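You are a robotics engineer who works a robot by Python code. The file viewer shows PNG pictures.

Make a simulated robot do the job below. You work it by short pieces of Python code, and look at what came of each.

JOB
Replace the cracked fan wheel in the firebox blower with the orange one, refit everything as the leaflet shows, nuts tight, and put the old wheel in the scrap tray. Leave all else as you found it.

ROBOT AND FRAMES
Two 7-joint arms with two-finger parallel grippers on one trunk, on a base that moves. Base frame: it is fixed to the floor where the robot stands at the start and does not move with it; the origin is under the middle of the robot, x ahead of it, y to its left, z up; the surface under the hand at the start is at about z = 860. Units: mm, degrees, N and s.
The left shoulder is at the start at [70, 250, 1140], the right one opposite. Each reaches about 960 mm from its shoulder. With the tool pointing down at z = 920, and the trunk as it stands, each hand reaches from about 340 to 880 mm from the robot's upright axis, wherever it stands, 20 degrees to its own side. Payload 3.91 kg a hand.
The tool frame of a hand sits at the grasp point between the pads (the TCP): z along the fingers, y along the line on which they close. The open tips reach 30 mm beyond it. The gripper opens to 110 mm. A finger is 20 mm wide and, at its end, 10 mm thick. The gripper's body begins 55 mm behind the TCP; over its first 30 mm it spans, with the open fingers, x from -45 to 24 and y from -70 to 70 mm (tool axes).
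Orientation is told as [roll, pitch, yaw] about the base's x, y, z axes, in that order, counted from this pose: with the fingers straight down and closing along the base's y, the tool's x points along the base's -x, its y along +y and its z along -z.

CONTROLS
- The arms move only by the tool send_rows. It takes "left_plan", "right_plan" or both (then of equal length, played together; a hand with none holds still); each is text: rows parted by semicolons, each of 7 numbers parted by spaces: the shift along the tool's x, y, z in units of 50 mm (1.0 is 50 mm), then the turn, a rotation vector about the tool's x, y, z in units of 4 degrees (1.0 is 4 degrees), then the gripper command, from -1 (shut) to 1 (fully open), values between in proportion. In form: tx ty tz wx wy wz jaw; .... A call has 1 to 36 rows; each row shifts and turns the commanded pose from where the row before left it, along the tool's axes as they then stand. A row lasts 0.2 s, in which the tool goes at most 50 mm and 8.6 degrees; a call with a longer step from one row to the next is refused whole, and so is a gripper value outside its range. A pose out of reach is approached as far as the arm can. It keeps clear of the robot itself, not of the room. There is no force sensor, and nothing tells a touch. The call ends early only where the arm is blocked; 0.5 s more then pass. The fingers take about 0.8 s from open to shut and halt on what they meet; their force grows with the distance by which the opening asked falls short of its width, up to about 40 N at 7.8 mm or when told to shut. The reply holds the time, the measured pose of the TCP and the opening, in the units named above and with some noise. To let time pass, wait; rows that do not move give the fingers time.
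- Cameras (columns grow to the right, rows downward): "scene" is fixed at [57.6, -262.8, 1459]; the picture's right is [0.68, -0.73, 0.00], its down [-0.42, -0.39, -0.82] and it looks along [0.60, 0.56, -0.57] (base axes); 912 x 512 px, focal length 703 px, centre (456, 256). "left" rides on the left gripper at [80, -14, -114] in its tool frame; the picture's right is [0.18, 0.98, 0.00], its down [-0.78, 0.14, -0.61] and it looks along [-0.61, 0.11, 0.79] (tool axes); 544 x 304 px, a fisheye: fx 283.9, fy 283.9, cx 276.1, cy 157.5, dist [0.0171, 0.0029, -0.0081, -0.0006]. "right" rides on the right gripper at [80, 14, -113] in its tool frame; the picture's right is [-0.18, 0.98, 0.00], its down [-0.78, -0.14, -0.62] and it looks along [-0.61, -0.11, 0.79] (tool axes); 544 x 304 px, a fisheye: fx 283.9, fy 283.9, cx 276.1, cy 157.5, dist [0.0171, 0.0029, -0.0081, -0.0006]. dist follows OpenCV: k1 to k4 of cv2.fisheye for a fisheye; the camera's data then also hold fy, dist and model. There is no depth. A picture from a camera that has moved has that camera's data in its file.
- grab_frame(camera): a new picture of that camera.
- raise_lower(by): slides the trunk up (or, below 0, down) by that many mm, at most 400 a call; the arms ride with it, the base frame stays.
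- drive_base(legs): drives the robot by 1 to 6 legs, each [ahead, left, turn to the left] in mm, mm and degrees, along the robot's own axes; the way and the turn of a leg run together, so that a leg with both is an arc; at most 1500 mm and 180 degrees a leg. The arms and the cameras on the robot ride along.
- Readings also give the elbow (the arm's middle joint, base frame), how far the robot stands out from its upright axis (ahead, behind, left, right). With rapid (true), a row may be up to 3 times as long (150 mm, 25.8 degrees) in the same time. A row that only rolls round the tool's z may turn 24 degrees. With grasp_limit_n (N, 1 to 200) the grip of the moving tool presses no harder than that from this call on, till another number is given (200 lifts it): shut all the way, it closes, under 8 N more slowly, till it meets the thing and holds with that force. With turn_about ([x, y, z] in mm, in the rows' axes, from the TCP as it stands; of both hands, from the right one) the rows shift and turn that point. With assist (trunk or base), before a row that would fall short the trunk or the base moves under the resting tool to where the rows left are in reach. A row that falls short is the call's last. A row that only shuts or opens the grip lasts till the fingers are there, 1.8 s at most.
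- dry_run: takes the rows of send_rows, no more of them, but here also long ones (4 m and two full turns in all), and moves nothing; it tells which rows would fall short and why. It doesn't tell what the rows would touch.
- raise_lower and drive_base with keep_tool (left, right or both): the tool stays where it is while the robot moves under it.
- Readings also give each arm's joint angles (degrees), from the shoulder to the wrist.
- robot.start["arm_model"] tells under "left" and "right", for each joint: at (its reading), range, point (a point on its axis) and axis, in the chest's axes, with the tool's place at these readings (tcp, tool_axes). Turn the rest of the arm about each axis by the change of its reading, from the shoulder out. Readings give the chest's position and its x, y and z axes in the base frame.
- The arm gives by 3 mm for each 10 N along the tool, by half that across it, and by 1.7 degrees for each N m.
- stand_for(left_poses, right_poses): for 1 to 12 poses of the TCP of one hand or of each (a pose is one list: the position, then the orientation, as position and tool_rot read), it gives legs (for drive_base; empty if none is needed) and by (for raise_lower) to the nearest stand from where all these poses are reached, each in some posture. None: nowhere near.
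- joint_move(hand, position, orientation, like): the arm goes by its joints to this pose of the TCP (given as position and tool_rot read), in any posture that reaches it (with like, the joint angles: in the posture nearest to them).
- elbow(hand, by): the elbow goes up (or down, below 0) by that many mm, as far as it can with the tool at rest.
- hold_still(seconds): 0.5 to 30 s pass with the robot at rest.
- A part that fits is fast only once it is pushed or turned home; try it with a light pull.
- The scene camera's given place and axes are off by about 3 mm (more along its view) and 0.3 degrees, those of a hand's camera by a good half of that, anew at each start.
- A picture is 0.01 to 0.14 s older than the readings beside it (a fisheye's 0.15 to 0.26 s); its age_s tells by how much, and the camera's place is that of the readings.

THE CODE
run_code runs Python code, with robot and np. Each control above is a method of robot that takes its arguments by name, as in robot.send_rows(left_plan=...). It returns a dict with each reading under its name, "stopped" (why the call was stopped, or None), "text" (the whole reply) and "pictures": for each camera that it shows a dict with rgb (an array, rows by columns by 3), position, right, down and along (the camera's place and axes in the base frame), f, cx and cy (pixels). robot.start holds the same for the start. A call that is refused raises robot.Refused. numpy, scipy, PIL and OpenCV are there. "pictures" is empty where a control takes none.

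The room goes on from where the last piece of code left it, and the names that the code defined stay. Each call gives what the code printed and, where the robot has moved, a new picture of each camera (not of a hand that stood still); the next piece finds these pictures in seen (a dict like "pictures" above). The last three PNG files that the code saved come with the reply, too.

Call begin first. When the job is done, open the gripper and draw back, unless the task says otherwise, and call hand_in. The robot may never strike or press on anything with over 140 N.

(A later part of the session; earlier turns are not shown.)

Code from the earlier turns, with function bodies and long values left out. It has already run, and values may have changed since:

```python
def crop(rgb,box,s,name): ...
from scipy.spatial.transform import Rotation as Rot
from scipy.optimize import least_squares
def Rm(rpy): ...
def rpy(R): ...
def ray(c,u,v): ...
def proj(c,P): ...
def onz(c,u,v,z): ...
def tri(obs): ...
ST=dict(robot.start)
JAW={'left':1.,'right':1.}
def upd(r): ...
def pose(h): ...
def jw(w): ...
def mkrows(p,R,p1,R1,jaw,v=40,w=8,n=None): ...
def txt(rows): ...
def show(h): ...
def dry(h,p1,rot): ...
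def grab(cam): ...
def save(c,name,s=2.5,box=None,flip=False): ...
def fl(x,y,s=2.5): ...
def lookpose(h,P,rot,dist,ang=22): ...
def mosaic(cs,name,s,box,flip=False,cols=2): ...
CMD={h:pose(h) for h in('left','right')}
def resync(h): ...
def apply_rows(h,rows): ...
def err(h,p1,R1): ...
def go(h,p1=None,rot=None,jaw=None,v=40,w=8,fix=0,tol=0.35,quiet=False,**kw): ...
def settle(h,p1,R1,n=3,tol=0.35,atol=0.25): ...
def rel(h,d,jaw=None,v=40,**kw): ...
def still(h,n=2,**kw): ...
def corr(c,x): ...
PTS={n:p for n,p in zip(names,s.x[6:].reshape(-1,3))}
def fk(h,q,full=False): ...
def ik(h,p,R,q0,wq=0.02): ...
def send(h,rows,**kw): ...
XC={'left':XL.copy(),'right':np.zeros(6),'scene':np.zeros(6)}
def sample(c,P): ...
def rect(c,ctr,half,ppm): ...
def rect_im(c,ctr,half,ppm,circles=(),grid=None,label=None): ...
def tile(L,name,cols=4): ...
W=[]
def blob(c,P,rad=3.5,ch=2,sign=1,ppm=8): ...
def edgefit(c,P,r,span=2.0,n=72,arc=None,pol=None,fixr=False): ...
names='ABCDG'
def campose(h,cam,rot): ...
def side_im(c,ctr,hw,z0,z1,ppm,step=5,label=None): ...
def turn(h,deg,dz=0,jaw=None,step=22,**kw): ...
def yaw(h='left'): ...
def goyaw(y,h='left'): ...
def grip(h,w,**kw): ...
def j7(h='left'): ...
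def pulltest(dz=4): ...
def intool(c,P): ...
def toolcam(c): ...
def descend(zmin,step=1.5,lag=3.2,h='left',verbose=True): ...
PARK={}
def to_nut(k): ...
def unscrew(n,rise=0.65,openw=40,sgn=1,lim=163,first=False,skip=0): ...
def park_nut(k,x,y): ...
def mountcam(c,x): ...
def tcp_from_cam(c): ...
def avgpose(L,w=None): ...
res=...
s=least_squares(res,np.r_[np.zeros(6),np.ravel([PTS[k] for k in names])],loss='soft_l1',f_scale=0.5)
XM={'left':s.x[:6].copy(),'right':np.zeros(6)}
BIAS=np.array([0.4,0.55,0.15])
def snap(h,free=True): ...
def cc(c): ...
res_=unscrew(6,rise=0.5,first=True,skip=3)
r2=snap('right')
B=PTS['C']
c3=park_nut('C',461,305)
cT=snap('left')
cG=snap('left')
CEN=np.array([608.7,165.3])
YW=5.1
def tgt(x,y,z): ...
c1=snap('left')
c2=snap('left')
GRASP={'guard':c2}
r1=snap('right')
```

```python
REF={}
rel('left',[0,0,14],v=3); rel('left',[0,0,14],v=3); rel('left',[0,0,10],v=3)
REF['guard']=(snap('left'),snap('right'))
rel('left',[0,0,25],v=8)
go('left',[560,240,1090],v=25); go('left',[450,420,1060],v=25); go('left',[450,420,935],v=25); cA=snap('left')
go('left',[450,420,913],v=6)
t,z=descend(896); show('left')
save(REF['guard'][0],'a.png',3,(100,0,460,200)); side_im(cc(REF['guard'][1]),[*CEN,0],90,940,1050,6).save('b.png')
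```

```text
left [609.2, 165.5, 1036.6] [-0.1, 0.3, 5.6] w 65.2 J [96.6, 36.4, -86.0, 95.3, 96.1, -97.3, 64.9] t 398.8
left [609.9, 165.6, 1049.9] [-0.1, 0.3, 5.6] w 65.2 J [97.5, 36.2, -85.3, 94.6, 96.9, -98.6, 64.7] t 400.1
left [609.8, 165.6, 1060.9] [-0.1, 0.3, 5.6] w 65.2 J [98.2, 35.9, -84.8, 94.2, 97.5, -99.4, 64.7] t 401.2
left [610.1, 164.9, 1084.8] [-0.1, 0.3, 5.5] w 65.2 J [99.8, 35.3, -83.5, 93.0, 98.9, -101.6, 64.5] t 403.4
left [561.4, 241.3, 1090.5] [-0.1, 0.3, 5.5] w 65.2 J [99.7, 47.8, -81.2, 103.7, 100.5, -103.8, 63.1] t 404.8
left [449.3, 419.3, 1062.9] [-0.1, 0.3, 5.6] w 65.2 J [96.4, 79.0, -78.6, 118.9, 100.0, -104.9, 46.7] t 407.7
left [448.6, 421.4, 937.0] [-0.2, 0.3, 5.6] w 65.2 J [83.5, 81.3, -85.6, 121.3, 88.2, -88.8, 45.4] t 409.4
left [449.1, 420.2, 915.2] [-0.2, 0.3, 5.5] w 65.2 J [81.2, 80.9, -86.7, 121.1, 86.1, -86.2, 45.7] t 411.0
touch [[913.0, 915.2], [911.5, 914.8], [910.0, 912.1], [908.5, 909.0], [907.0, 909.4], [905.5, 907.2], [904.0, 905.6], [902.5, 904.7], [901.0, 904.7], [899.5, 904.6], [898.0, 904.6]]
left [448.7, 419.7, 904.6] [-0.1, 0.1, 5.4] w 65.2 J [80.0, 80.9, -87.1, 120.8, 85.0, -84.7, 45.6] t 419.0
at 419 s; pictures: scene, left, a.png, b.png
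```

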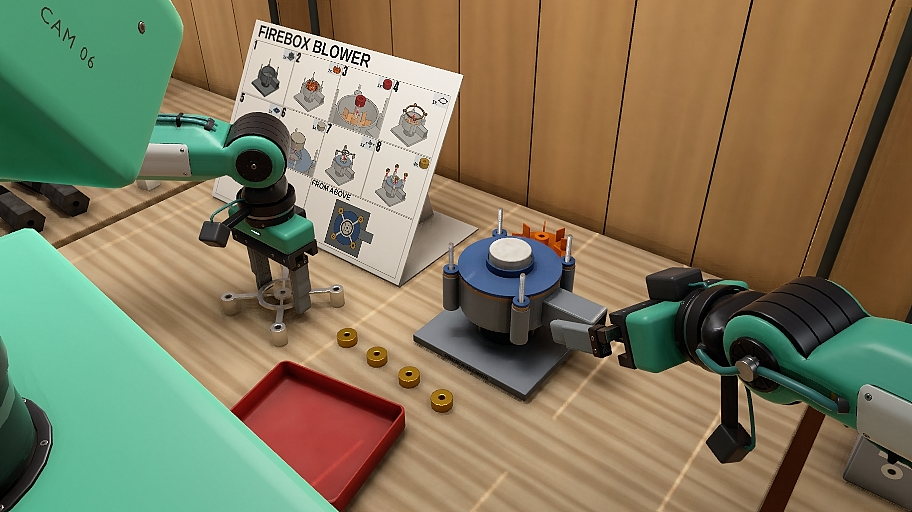

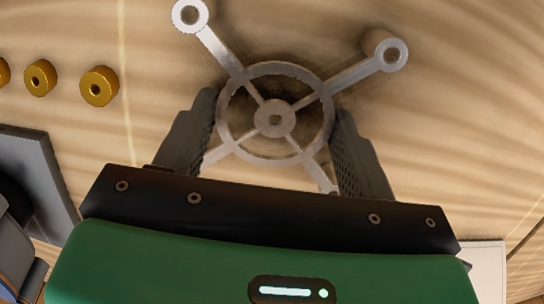

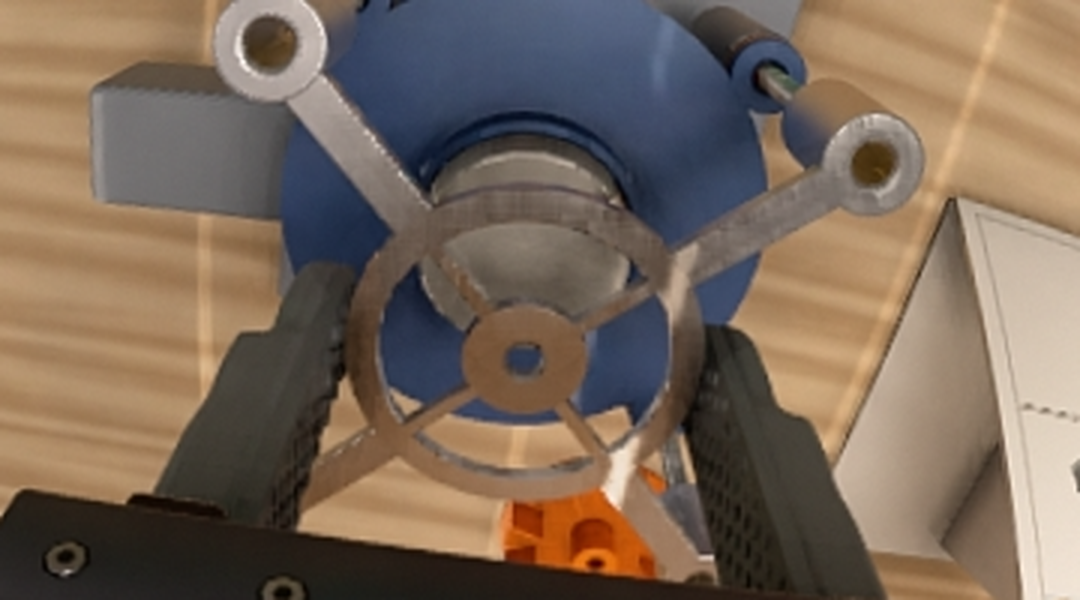

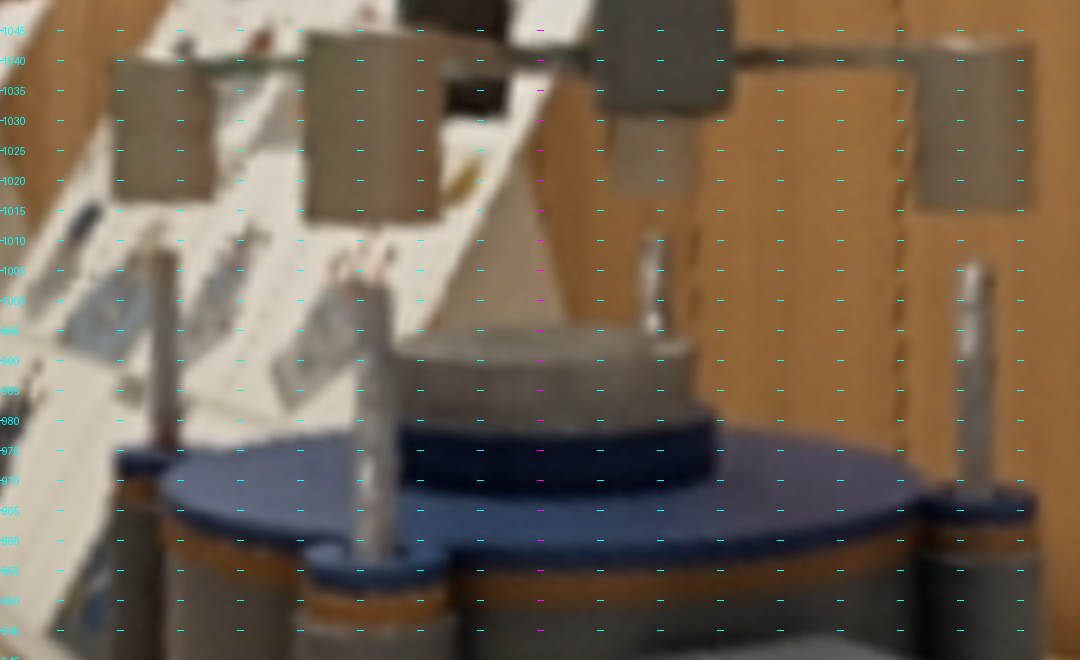

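```python
rel('left',[0,0,3.5]); PARK['guard']=(CMD['left'][0].copy(),pose('left')); grip('left',86); cP=snap('left'); REF['guard_park']=cP
rel('left',[0,0,30],v=10); go('left',[450,420,1070]); go('left',[595,180,1080],[0,0,YW]); c1=snap('left'); r1=snap('right')
go('left',[607,165,1060],[0,0,YW+180-360] if False else [0,0,YW]); c2=snap('left')
for c in(c1,c2):
    print(edgefit(cc(c),[*CEN,993.5],24.5,2.5,arc=(-80,80)), edgefit(cc(c),[*CEN,971.5],60,3,arc=(-30,30)))
tile([rect_im(cc(c1),[*CEN,993],70,6,[(*CEN,25)],grid=10),rect_im(cc(c1),[*CEN,971.5],70,6,[(*CEN,60)]+[(*PTS[k][:2],3) for k in 'ABCD'],grid=10)],'a.png'); side_im(cc(r1),[*CEN,0],60,950,1020,9).save('b.png')
```

```text
left [448.4, 419.7, 904.6] [-0.1, 0.2, 5.5] w 65.2 J [80.0, 80.9, -87.1, 120.9, 85.1, -84.8, 45.7] t 419.4
left [447.9, 419.2, 933.9] [-0.1, 0.2, 5.5] w 86.2 J [82.0, 81.3, -84.5, 121.4, 87.8, -88.5, 45.6] t 421.6
left [450.0, 418.3, 1071.4] [-0.1, 0.2, 5.5] w 86.2 J [92.6, 78.6, -74.0, 118.6, 99.7, -106.0, 46.9] t 423.5
left [597.9, 180.7, 1079.7] [0.0, 0.2, 5.5] w 86.2 J [97.4, 37.8, -80.7, 96.0, 97.5, -103.0, 65.0] t 425.7
left [611.4, 165.3, 1060.1] [0.0, 0.2, 5.5] w 86.2 J [95.6, 35.7, -81.5, 94.1, 95.5, -101.3, 64.8] t 427.9
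(array([607.51, 165.66, 993.5 ]), np.float64(24.628894063279713), 0.9583333333333334) (array([607.75, 166.12, 971.5 ]), np.float64(62.41702725219247), 0.875)
(array([609.82, 165.11, 993.5 ]), np.float64(24.685490209537356), 0.9583333333333334) (array([609.83, 165.6 , 971.5 ]), np.float64(62.717843106177206), 0.875)
at 428 s; pictures: scene, left, a.png, b.png
```

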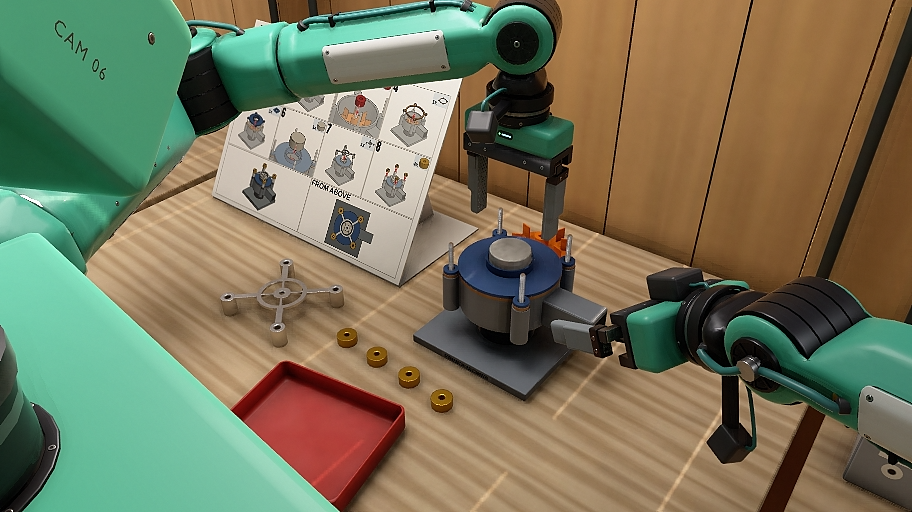

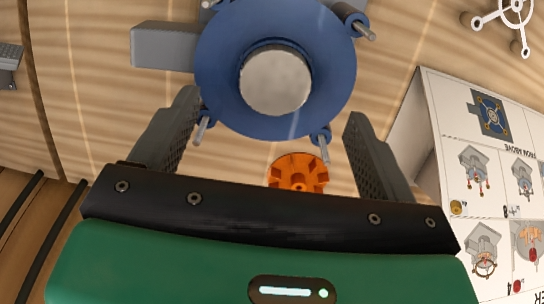

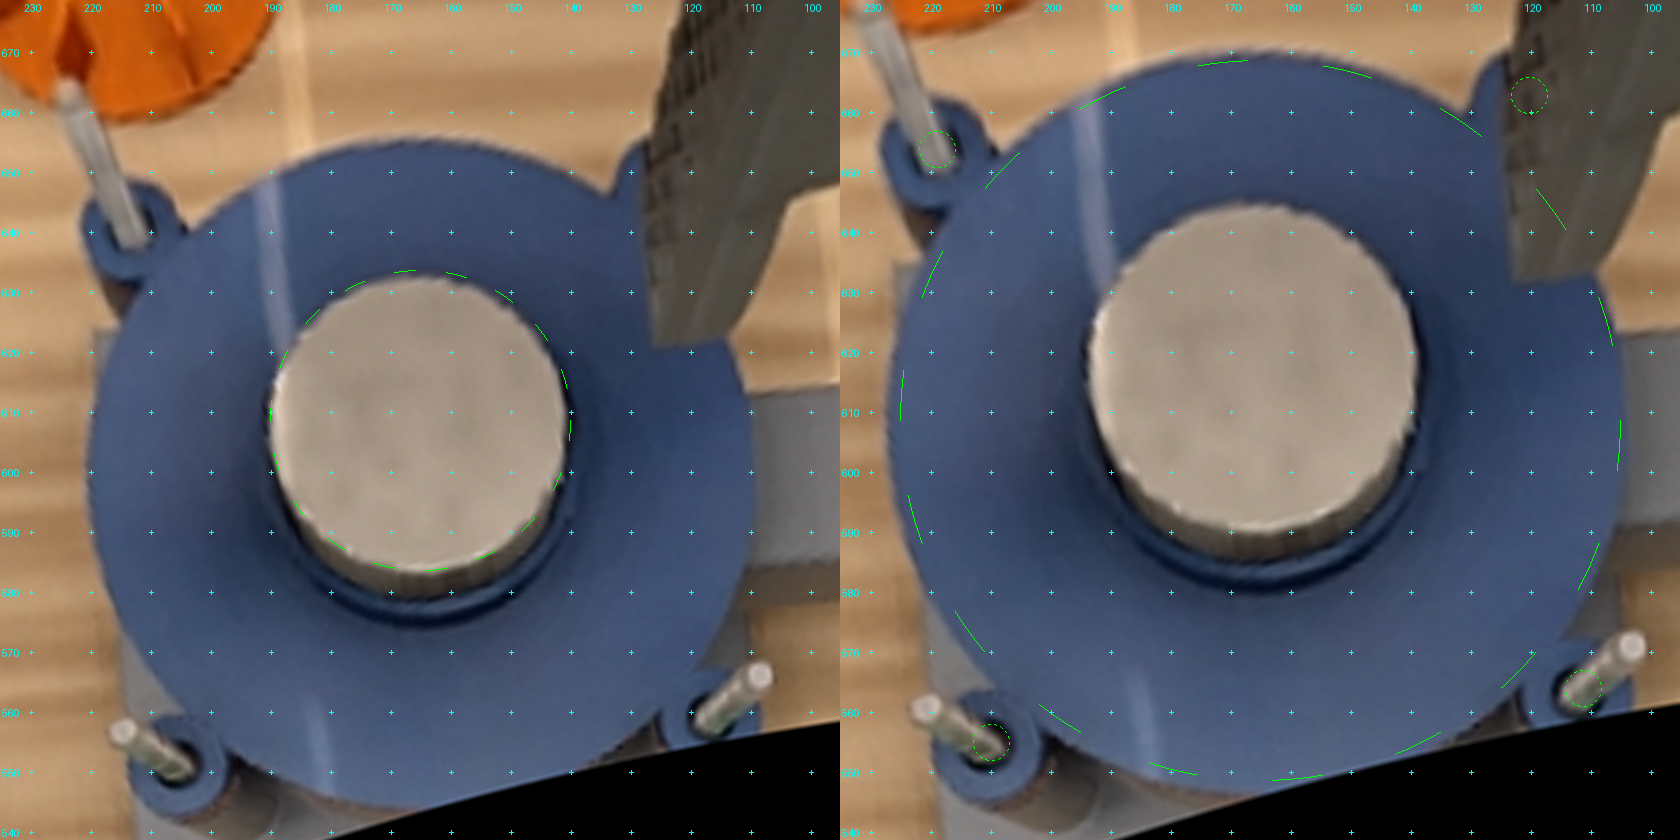

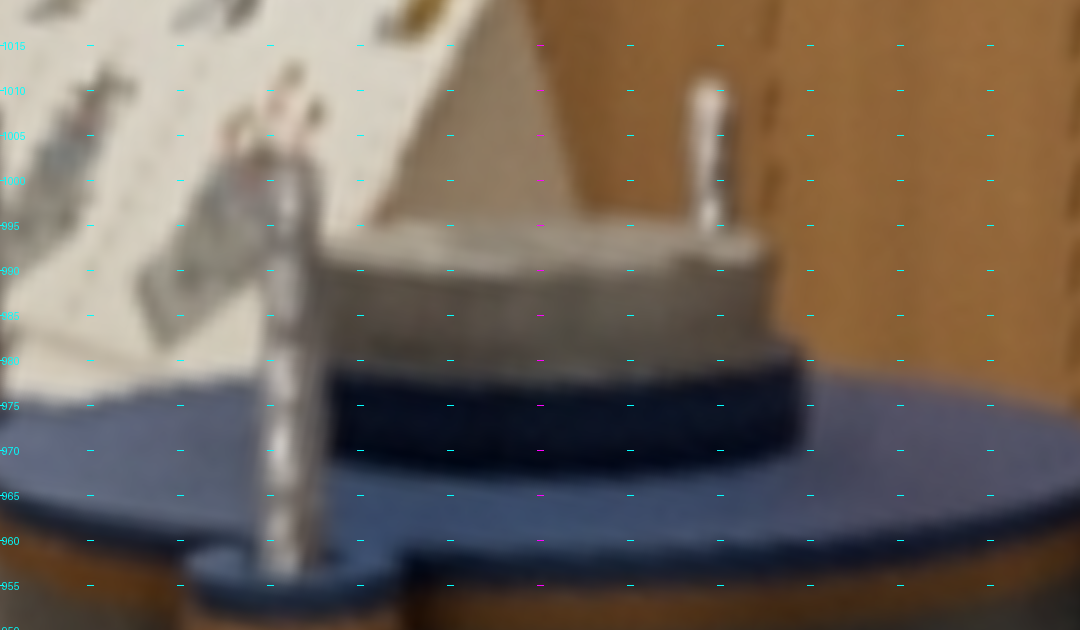

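```python
def blend(h,P,k,ka=None):
    p,R=CMD[h]; ka=k*0.7 if ka is None else ka
    CMD[h]=(p+k*(P[0]-p),Rot.from_rotvec(ka*Rot.from_matrix(P[1]@R.T).as_rotvec()).as_matrix()@R)
def go(h,p1=None,rot=None,jaw=None,v=40,w=8,k=0.35,quiet=False,**kw):
    p,R=CMD[h]
    R1=TR[h] if rot is None else (Rm(rot) if np.ndim(rot)==1 else rot); TR[h]=R1
    p1=p if p1 is None else np.asarray(p1,float)
    r=send(h,mkrows(p,R,p1,R1,JAW[h] if jaw is None else jaw,v,w),**kw)
    if k and not r.get('stopped'): blend(h,pose(h),k)
    if not quiet: show(h)
    return r
def rel(h,d,jaw=None,v=40,quiet=False,**kw):
    p,R=CMD[h]; r=send(h,mkrows(p,R,p+np.array(d,float),R,JAW[h] if jaw is None else jaw,v),**kw)
    if not quiet: show(h)
    return r
TR={h:CMD[h][1] for h in CMD}
_turn=turn
def turn(h,deg,**kw):
    TR[h]=Rot.from_euler('z',deg,degrees=True).as_matrix()@TR[h]; return _turn(h,deg,**kw)
def snap(h,free=True):
    upd(robot.hold_still(seconds=0.5)); c=grab(h); c['hand']=h
    if h!='scene':
        c['read']=pose(h); c['cmd']=(CMD[h][0].copy(),CMD[h][1].copy())
        L=[c['read'],tcp_from_cam(c)]
        if h=='left' and free and np.linalg.norm(c['read'][0]-c['cmd'][0])<3.5:
            blend(h,L[1],0.25); L.append(CMD[h])
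        c['tcp']=avgpose(L)
    return c
blend('left',avgpose([c2['read'],tcp_from_cam(c2)]),0.8,0.9)
TR['left']=Rm([0,0,YW])
for z in (1052,1044,1036,1028):
    go('left',[*CEN,z],jaw=jw(70)); c=snap('left'); print(CMD['left'][0],edgefit(cc(c),[*CEN,993],24.5,2.5,arc=(-80,80)))
go('left',[*CEN,1014],v=6); c1=snap('left'); r1=snap('right')
grip('left',0,grasp_limit_n=15); still('left'); show('left'); GRASP['filter']=snap('left',False)
rel('left',[0,0,16],v=3); REF['filter']=(snap('left'),snap('right'))
tile([side_im(cc(c),[*CEN,0],60,950,1020,7) for c in (r1,REF['filter'][1])],'b.png')
```

```text
left [608.3, 164.4, 1052.1] [0.0, -0.3, 5.4] w 70.1 J [94.9, 36.1, -81.7, 95.4, 94.7, -100.5, 65.4] t 429.3
[ 608.52  164.88 1051.79] (array([609.16, 164.95, 993.  ]), np.float64(24.82111813922557), 0.9444444444444444)
left [607.6, 164.5, 1044.2] [0.3, 0.0, 5.2] w 70.1 J [94.3, 36.1, -82.0, 95.5, 94.3, -100.2, 65.2] t 430.4
[ 608.49  165.02 1043.98] (array([609.43, 164.97, 993.  ]), np.float64(24.81572226845884), 0.8888888888888888)
left [608.2, 165.1, 1036.3] [0.3, 0.0, 5.2] w 70.1 J [93.7, 36.3, -82.2, 95.9, 93.7, -99.7, 65.2] t 431.4
[ 608.61  165.32 1036.15] (array([609.9 , 164.62, 993.  ]), np.float64(24.795533182422766), 0.9305555555555556)
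left [607.3, 166.1, 1028.3] [0.3, 0.0, 5.2] w 70.1 J [93.0, 36.5, -82.4, 96.1, 93.2, -99.1, 65.2] t 432.6
[ 608.12  165.83 1028.1 ] (array([608.89, 165.04, 993.  ]), np.float64(24.61901545447891), 0.9027777777777778)
left [609.2, 167.8, 1014.7] [0.3, 0.0, 5.2] w 70.1 J [91.8, 36.7, -83.5, 96.4, 92.0, -97.5, 65.1] t 433.9
left [608.9, 165.9, 1014.9] [-0.2, 0.2, 5.1] w 47.6 J [91.6, 36.8, -83.1, 96.2, 92.2, -97.3, 64.8] t 438.1
left [607.9, 165.7, 1031.4] [-0.1, 0.0, 5.1] w 47.6 J [92.8, 36.5, -82.4, 96.1, 93.1, -98.8, 65.1] t 440.3
at 441 s; pictures: scene, left, b.png
```

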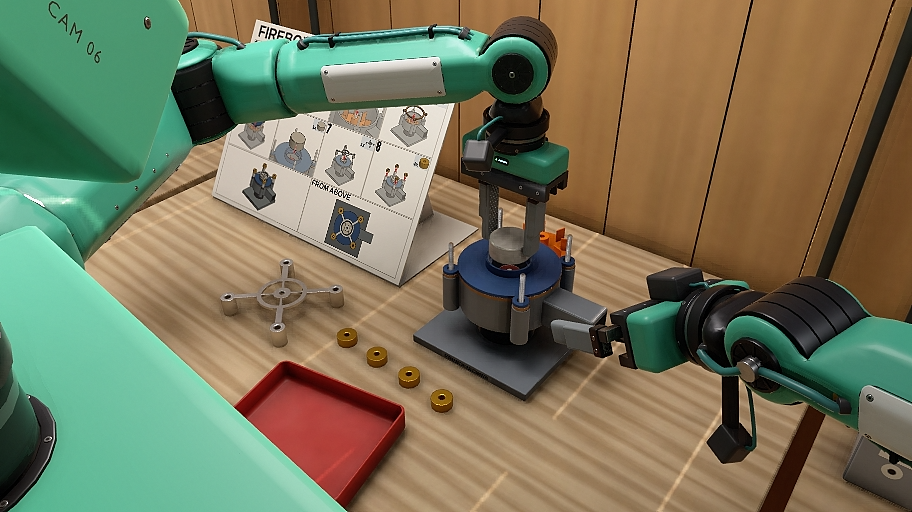

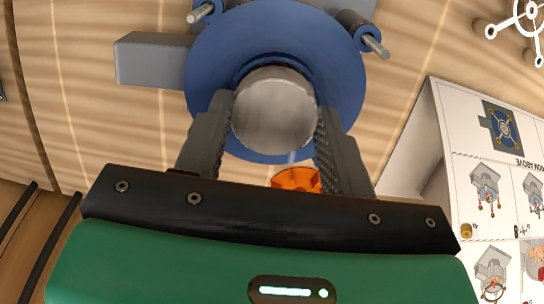

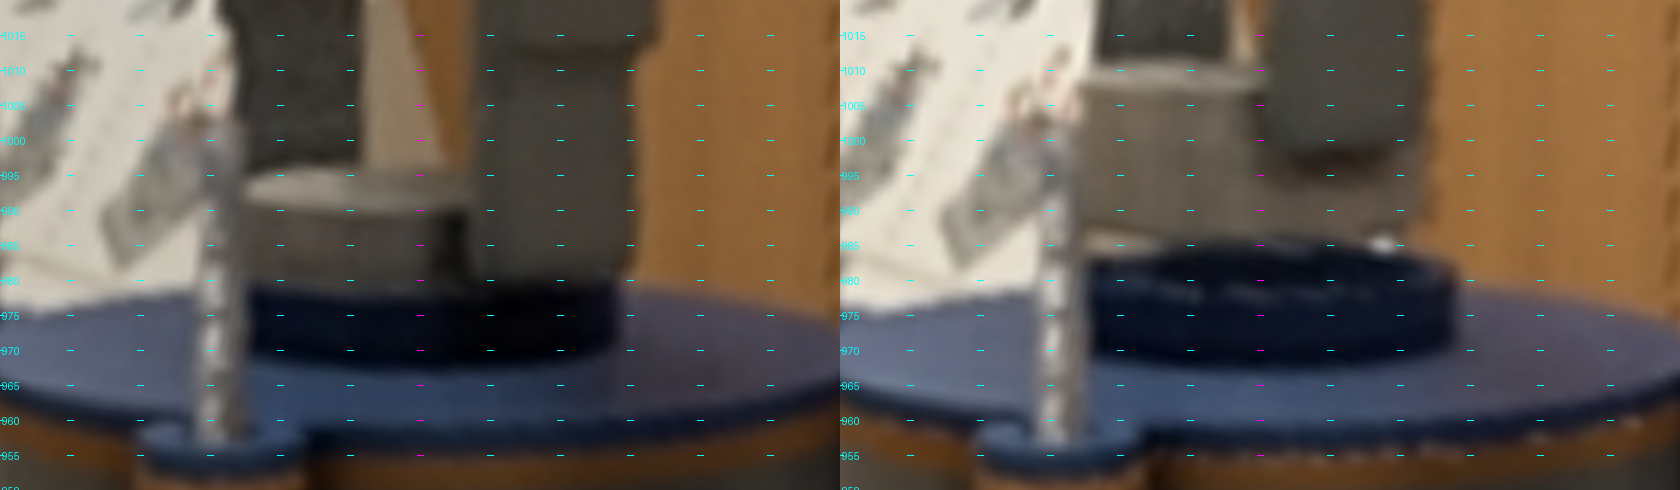

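```python
rel('left',[0,0,50],v=15); go('left',[450,330,1080],v=30); go('left',[335,440,1000],v=30); c=snap('left'); print(ST['left_elbow'])
rect_im(cc(snap('scene')),[400,450,860],330,1.5,grid=40).save('a.png')
```

```text
left [609.0, 166.4, 1080.6] [-0.1, 0.1, 5.1] w 47.6 J [96.3, 35.5, -79.8, 94.0, 96.1, -103.1, 64.8] t 442.4
left [448.4, 330.5, 1080.6] [-0.1, 0.0, 5.1] w 47.6 J [99.1, 68.7, -78.1, 122.7, 104.0, -105.0, 61.3] t 444.5
left [335.8, 440.9, 1001.0] [-0.1, 0.1, 5.0] w 47.6 J [91.6, 98.5, -80.5, 135.6, 97.8, -97.8, 42.7] t 446.2
[30.9, 650.1, 1140.5]
at 447 s; pictures: scene, left, a.png
```

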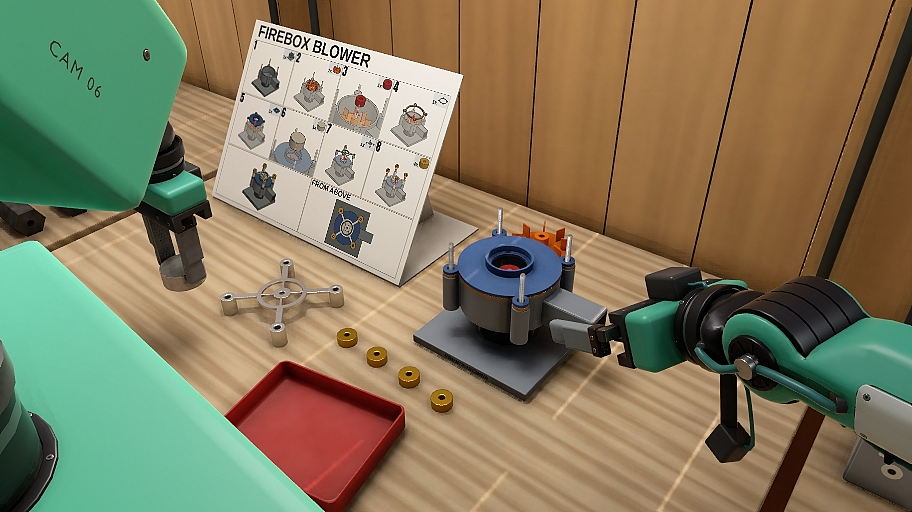

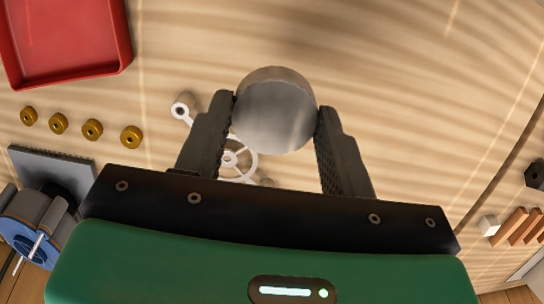

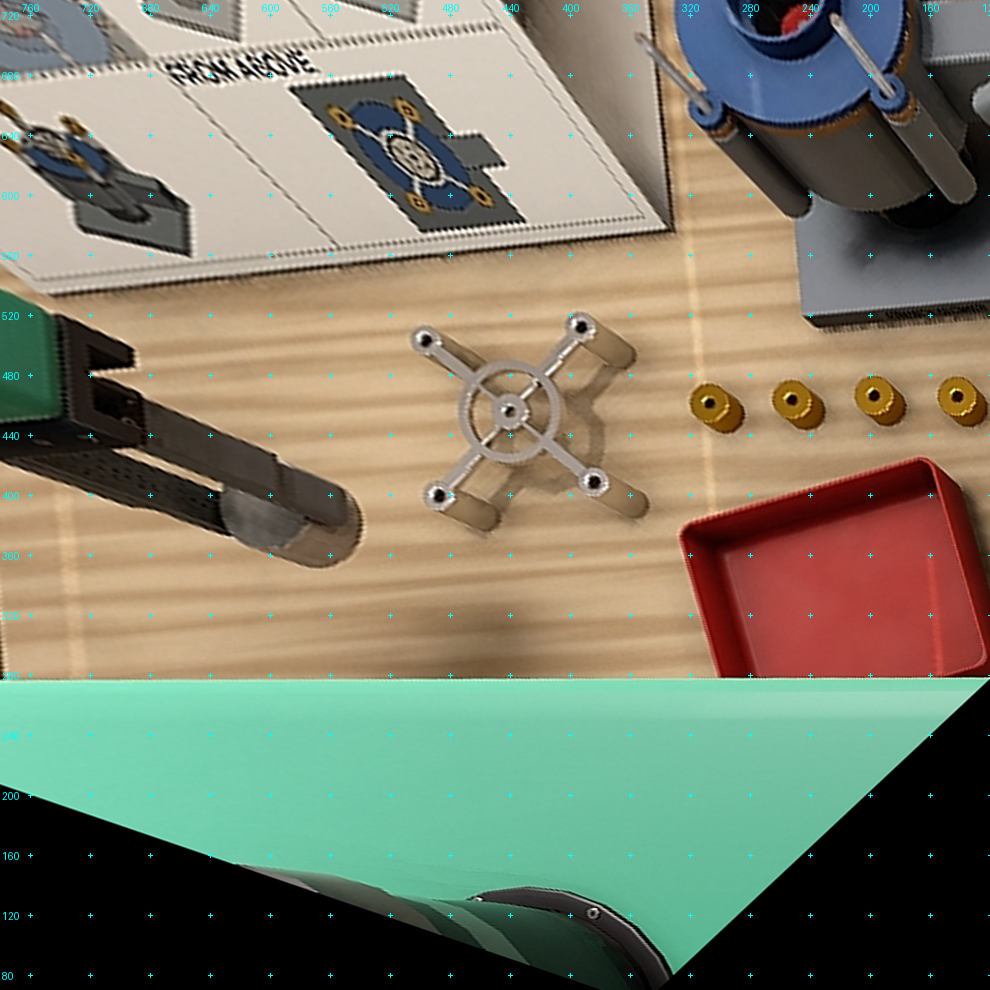

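```python
go('left',[332,420,930],v=25); go('left',[332,420,910],v=6)
t,z=descend(894); show('left')
assert t
rel('left',[0,0,3.5]); PARK['filter']=(CMD['left'][0].copy(),pose('left')); grip('left',72); REF['filter_park']=snap('left',False)
rel('left',[0,0,30],v=10); go('left',[340,420,1050]); go('left',[595,180,1075],jaw=jw(90)); c1=snap('left')
for z in (1050,1030):
    go('left',[*CEN,z]); c=snap('left')
go('left',[*CEN,1003],v=6); c2=snap('left'); r2=snap('right')
tile([rect_im(cc(c1),[*CEN,981.5],70,6,[(*CEN,29),(*CEN,25.5)],grid=10),rect_im(cc(c2),[*CEN,981.5],70,6,[(*CEN,29),(*CEN,25.5)],grid=10)],'a.png'); side_im(cc(r2),[*CEN,0],60,950,1020,9).save('b.png')
```

```text
left [332.2, 419.9, 928.1] [-0.1, -0.1, 5.1] w 47.6 J [83.4, 97.3, -87.4, 138.8, 87.4, -86.7, 46.7] t 448.3
left [331.1, 420.8, 907.4] [-0.1, -0.1, 5.1] w 47.6 J [81.2, 97.0, -89.2, 138.5, 84.6, -83.8, 46.9] t 449.5
touch [[909.1, 907.4], [907.6, 908.7], [906.1, 906.7], [904.6, 905.5], [903.1, 903.8], [901.6, 902.8], [900.1, 902.7], [898.6, 902.6]]
left [331.8, 418.7, 902.6] [0.0, -0.1, 5.1] w 47.6 J [80.4, 96.8, -89.7, 138.3, 83.6, -82.9, 47.0] t 455.0
left [331.9, 418.7, 902.7] [-0.1, -0.1, 5.0] w 47.6 J [80.4, 96.8, -89.6, 138.4, 83.7, -83.0, 47.0] t 455.4
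left [332.5, 420.5, 932.2] [-0.1, 0.0, 5.1] w 71.6 J [82.5, 97.3, -85.7, 138.8, 88.1, -87.1, 46.6] t 457.5
left [343.2, 418.2, 1048.6] [-0.1, -0.1, 5.0] w 71.6 J [91.0, 93.0, -70.3, 134.8, 104.7, -104.4, 48.7] t 458.6
left [594.0, 180.4, 1078.0] [-0.1, 0.0, 5.1] w 89.4 J [95.7, 38.0, -78.6, 97.0, 96.3, -104.1, 65.3] t 460.9
left [606.9, 163.1, 1051.4] [-0.1, 0.0, 5.0] w 89.4 J [93.5, 35.7, -79.7, 95.3, 93.8, -101.9, 65.3] t 462.2
left [606.3, 164.4, 1029.7] [-0.1, 0.0, 5.0] w 89.4 J [91.6, 36.2, -80.3, 96.1, 92.3, -100.3, 65.2] t 463.5
left [609.0, 166.3, 1002.5] [-0.1, 0.0, 5.0] w 89.4 J [89.3, 36.6, -81.1, 96.3, 90.2, -98.4, 64.7] t 465.4
at 466 s; pictures: scene, left, a.png, b.png
```

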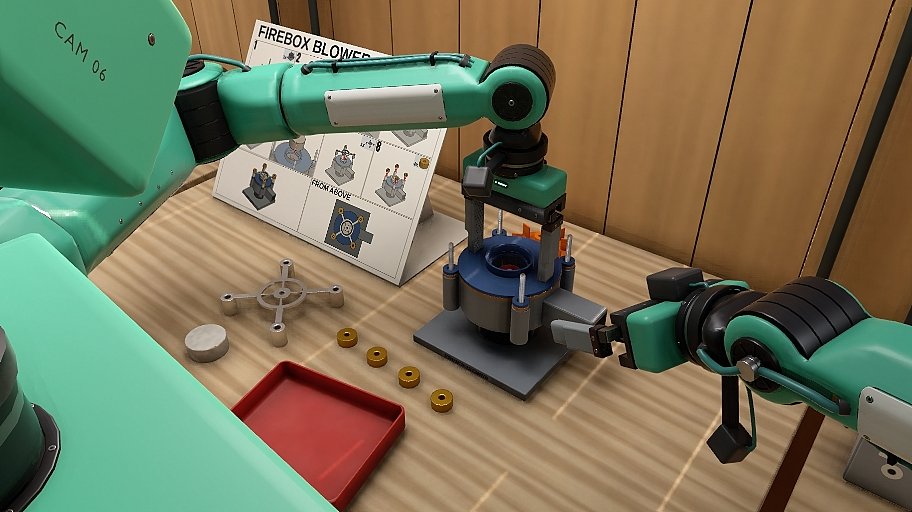

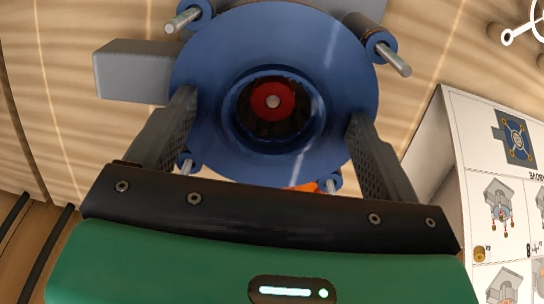

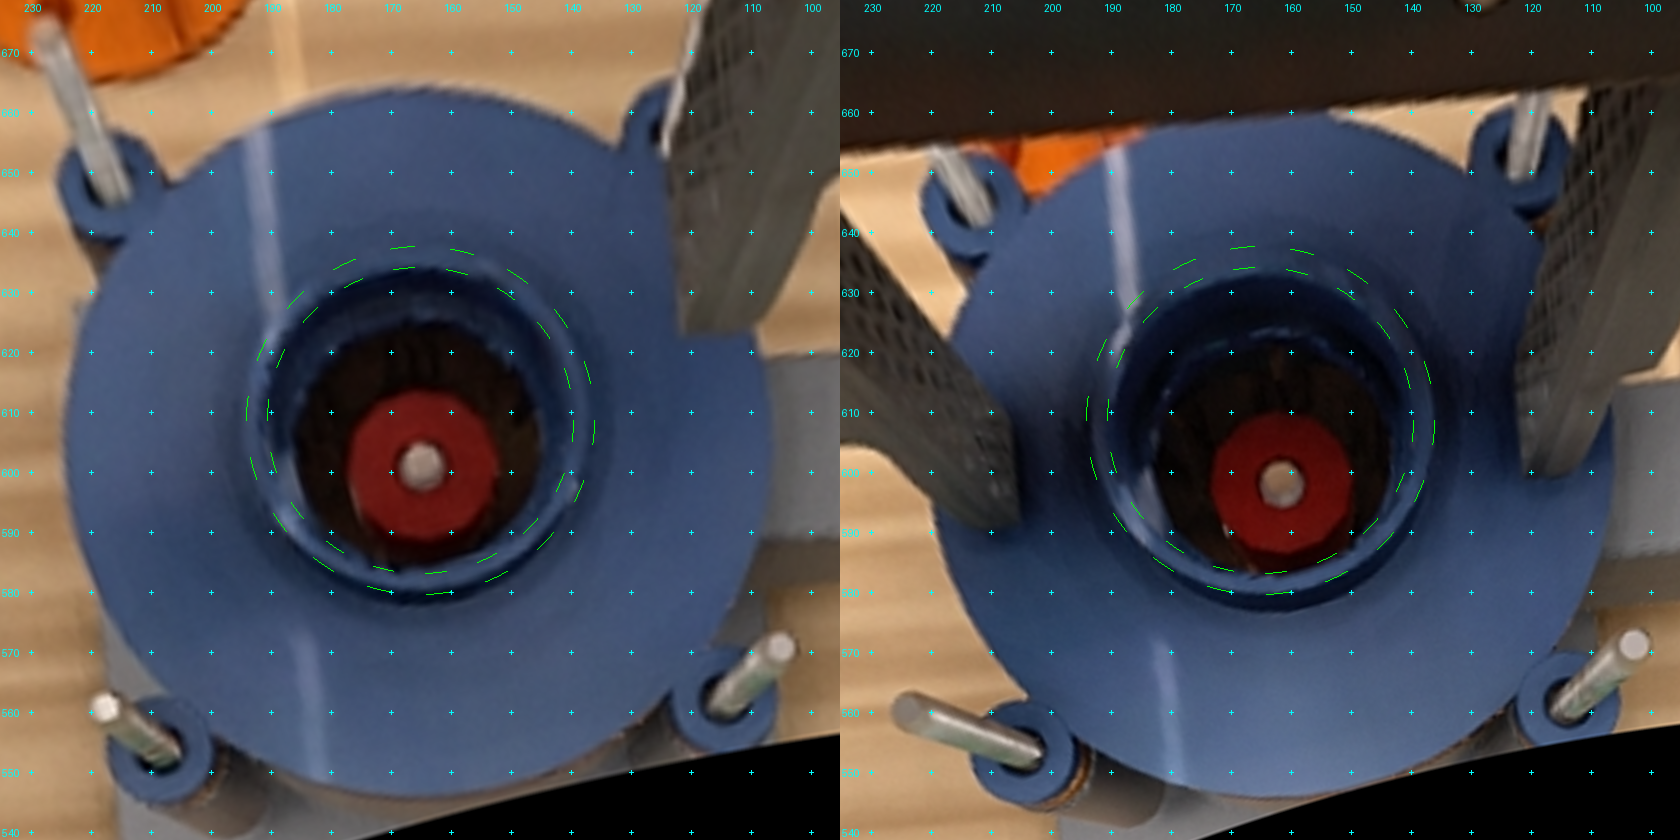

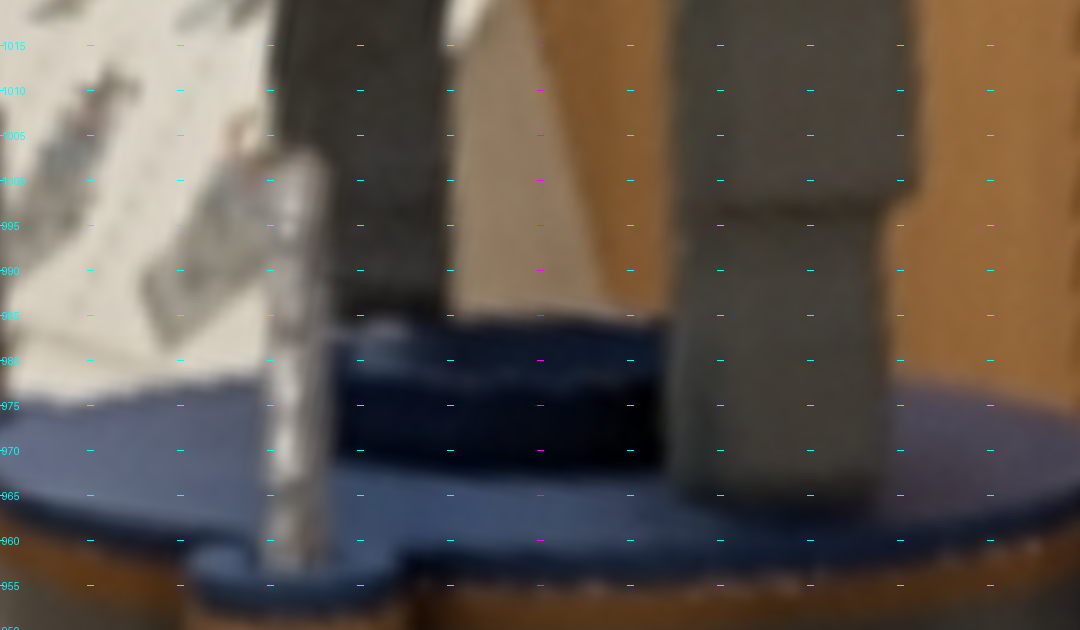

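```python
rel('left',[0,-0.4,0.8])
grip('left',0,grasp_limit_n=30); still('left'); show('left'); GRASP['cover']=snap('left',False)
rel('left',[0,0,6],v=2); r1=snap('right'); c1=snap('left',False)
side_im(cc(r1),[*CEN,0],90,940,1030,7).save('b.png')
```

```text
left [607.6, 165.4, 1002.7] [-0.1, 0.0, 5.0] w 89.4 J [89.3, 36.6, -81.1, 96.6, 90.2, -98.4, 65.0] t 466.9
left [607.9, 165.3, 1002.8] [-0.1, 0.1, 5.1] w 57.2 J [89.3, 36.5, -81.0, 96.4, 90.4, -98.6, 64.9] t 469.0
left [608.3, 164.6, 1009.5] [-0.1, 0.2, 5.0] w 57.2 J [89.8, 36.4, -80.7, 96.1, 90.8, -99.2, 64.8] t 470.7
at 472 s; pictures: scene, left, b.png
```

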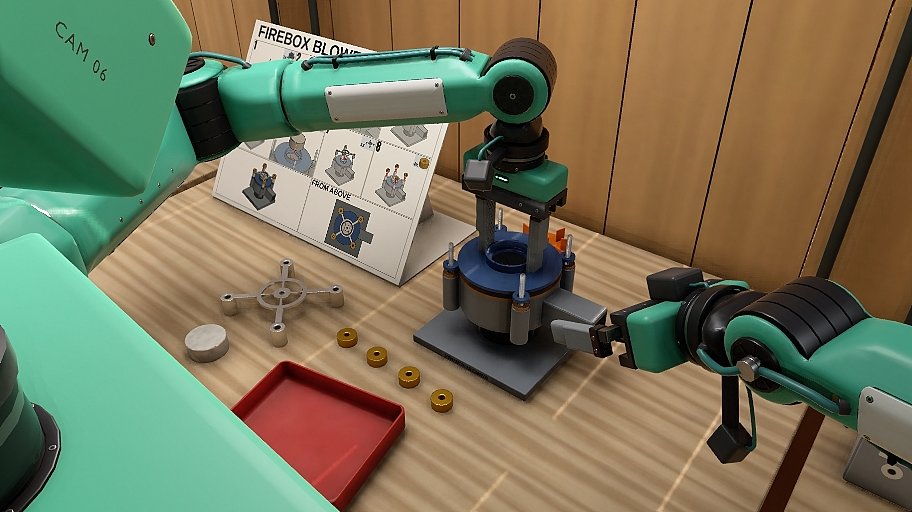

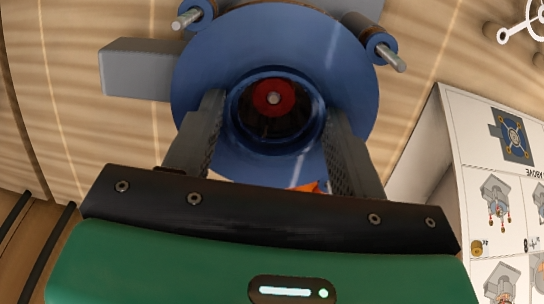

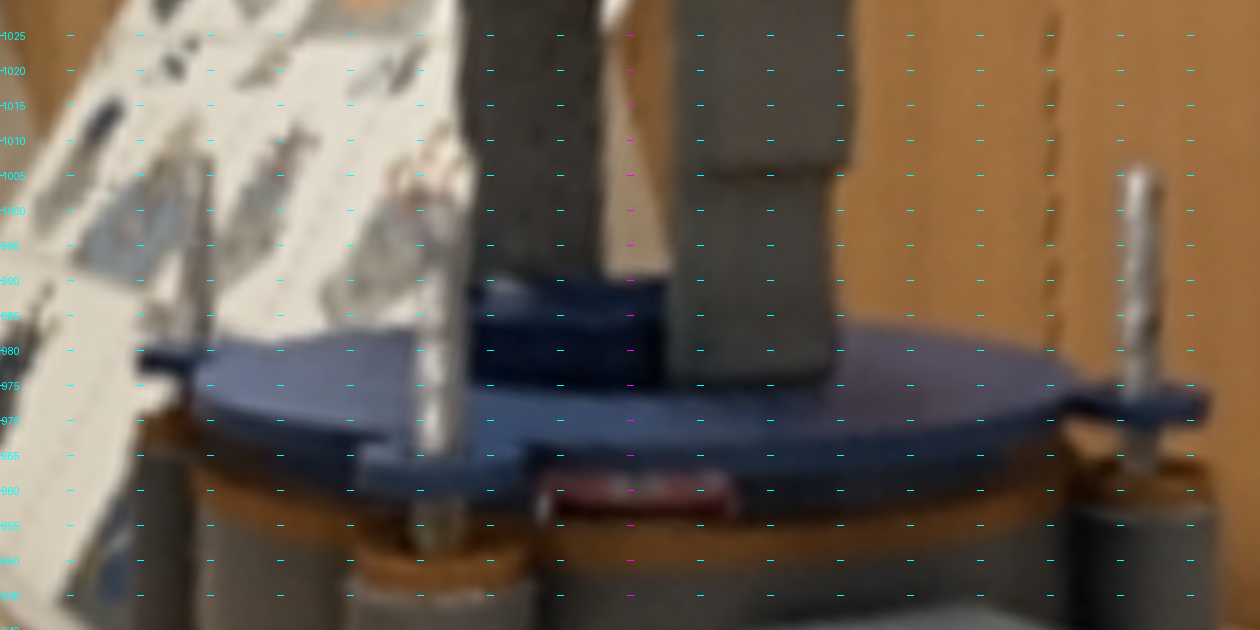

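```python
rel('left',[0,0,15],v=3); rel('left',[0,0,15],v=3); rel('left',[0,0,8],v=3)
REF['cover']=(snap('left'),snap('right'))
rel('left',[0,0,30],v=8)
go('left',[530,260,1080],v=25); go('left',[440,440,1040],v=25); go('left',[430,575,1000],v=25); go('left',[430,575,925],v=25); cA=snap('left')
go('left',[430,575,903],v=6)
t,z=descend(886); show('left')
assert t
rel('left',[0,0,3.5]); PARK['cover']=(CMD['left'][0].copy(),pose('left')); grip('left',80); REF['cover_park']=snap('left',False)
rel('left',[0,0,30],v=10); go('left',[430,520,1050]); go('left',[480,330,1080],jaw=1); go('left',[600,180,1065]); c1=snap('left'); r1=snap('right')
tile([rect_im(cc(c1),[*CEN,968],75,6,[(*CEN,62),(*CEN,55)],grid=10),rect_im(cc(c1),[*CEN,935],75,6,[],grid=10)],'a.png'); side_im(cc(r1),[*CEN,0],90,940,1020,7).save('b.png')
```

```text
left [609.4, 165.9, 1023.4] [-0.1, 0.2, 5.1] w 57.2 J [90.4, 36.2, -80.4, 95.9, 91.4, -99.8, 64.9] t 473.2
left [608.5, 163.9, 1038.8] [-0.1, 0.2, 5.0] w 57.2 J [91.5, 35.9, -79.6, 95.5, 92.4, -101.1, 65.0] t 474.4
left [608.0, 164.7, 1047.3] [-0.1, 0.2, 5.0] w 57.2 J [92.1, 36.0, -79.2, 95.4, 92.9, -101.8, 65.0] t 475.3
left [609.6, 165.9, 1078.0] [-0.1, 0.2, 5.0] w 57.2 J [98.1, 35.6, -81.8, 93.7, 97.6, -102.4, 64.5] t 478.2
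left [529.3, 262.3, 1081.7] [-0.1, 0.2, 5.0] w 57.2 J [97.4, 52.9, -78.6, 109.8, 100.5, -104.8, 63.8] t 479.8
left [440.0, 439.0, 1038.6] [0.3, -0.2, 5.0] w 57.2 J [93.0, 82.8, -78.2, 119.9, 97.5, -102.6, 43.0] t 482.8
left [430.4, 574.7, 1001.7] [0.0, 0.0, 5.0] w 57.2 J [86.9, 93.1, -78.9, 108.1, 92.6, -97.4, 20.1] t 484.6
left [429.2, 575.0, 924.3] [-0.1, 0.0, 5.0] w 57.2 J [79.9, 93.6, -83.9, 108.6, 89.3, -85.8, 20.1] t 485.8
left [430.4, 575.3, 902.5] [0.0, 0.0, 5.0] w 57.2 J [77.9, 93.2, -85.3, 108.2, 88.3, -82.7, 20.1] t 487.6
touch [[902.8, 902.5], [901.3, 900.5], [899.8, 899.7], [898.3, 899.5], [896.8, 896.2], [895.3, 896.7], [893.8, 895.8], [892.3, 895.5]]
left [429.9, 574.2, 895.5] [0.0, 0.0, 5.0] w 57.2 J [77.1, 93.1, -85.7, 108.1, 87.9, -81.4, 20.1] t 493.5
left [429.2, 575.3, 897.5] [-0.1, 0.0, 5.0] w 57.2 J [77.2, 93.2, -85.5, 108.1, 88.0, -81.8, 20.1] t 494.2
left [429.8, 576.5, 926.9] [-0.1, 0.0, 5.0] w 80.3 J [78.8, 93.6, -82.4, 108.4, 89.5, -86.2, 19.8] t 496.3
left [430.0, 519.6, 1050.7] [-0.1, 0.0, 5.0] w 80.3 J [86.0, 89.5, -69.9, 113.2, 96.5, -104.7, 29.6] t 497.6
left [479.8, 331.9, 1080.0] [-0.1, 0.1, 5.0] w 110.1 J [88.3, 64.4, -67.0, 117.6, 99.6, -109.2, 59.7] t 499.2
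left [600.8, 179.7, 1064.8] [-0.1, 0.1, 5.0] w 110.1 J [93.9, 38.0, -79.2, 96.9, 94.7, -102.6, 64.6] t 501.3
at 502 s; pictures: scene, left, a.png, b.png
```

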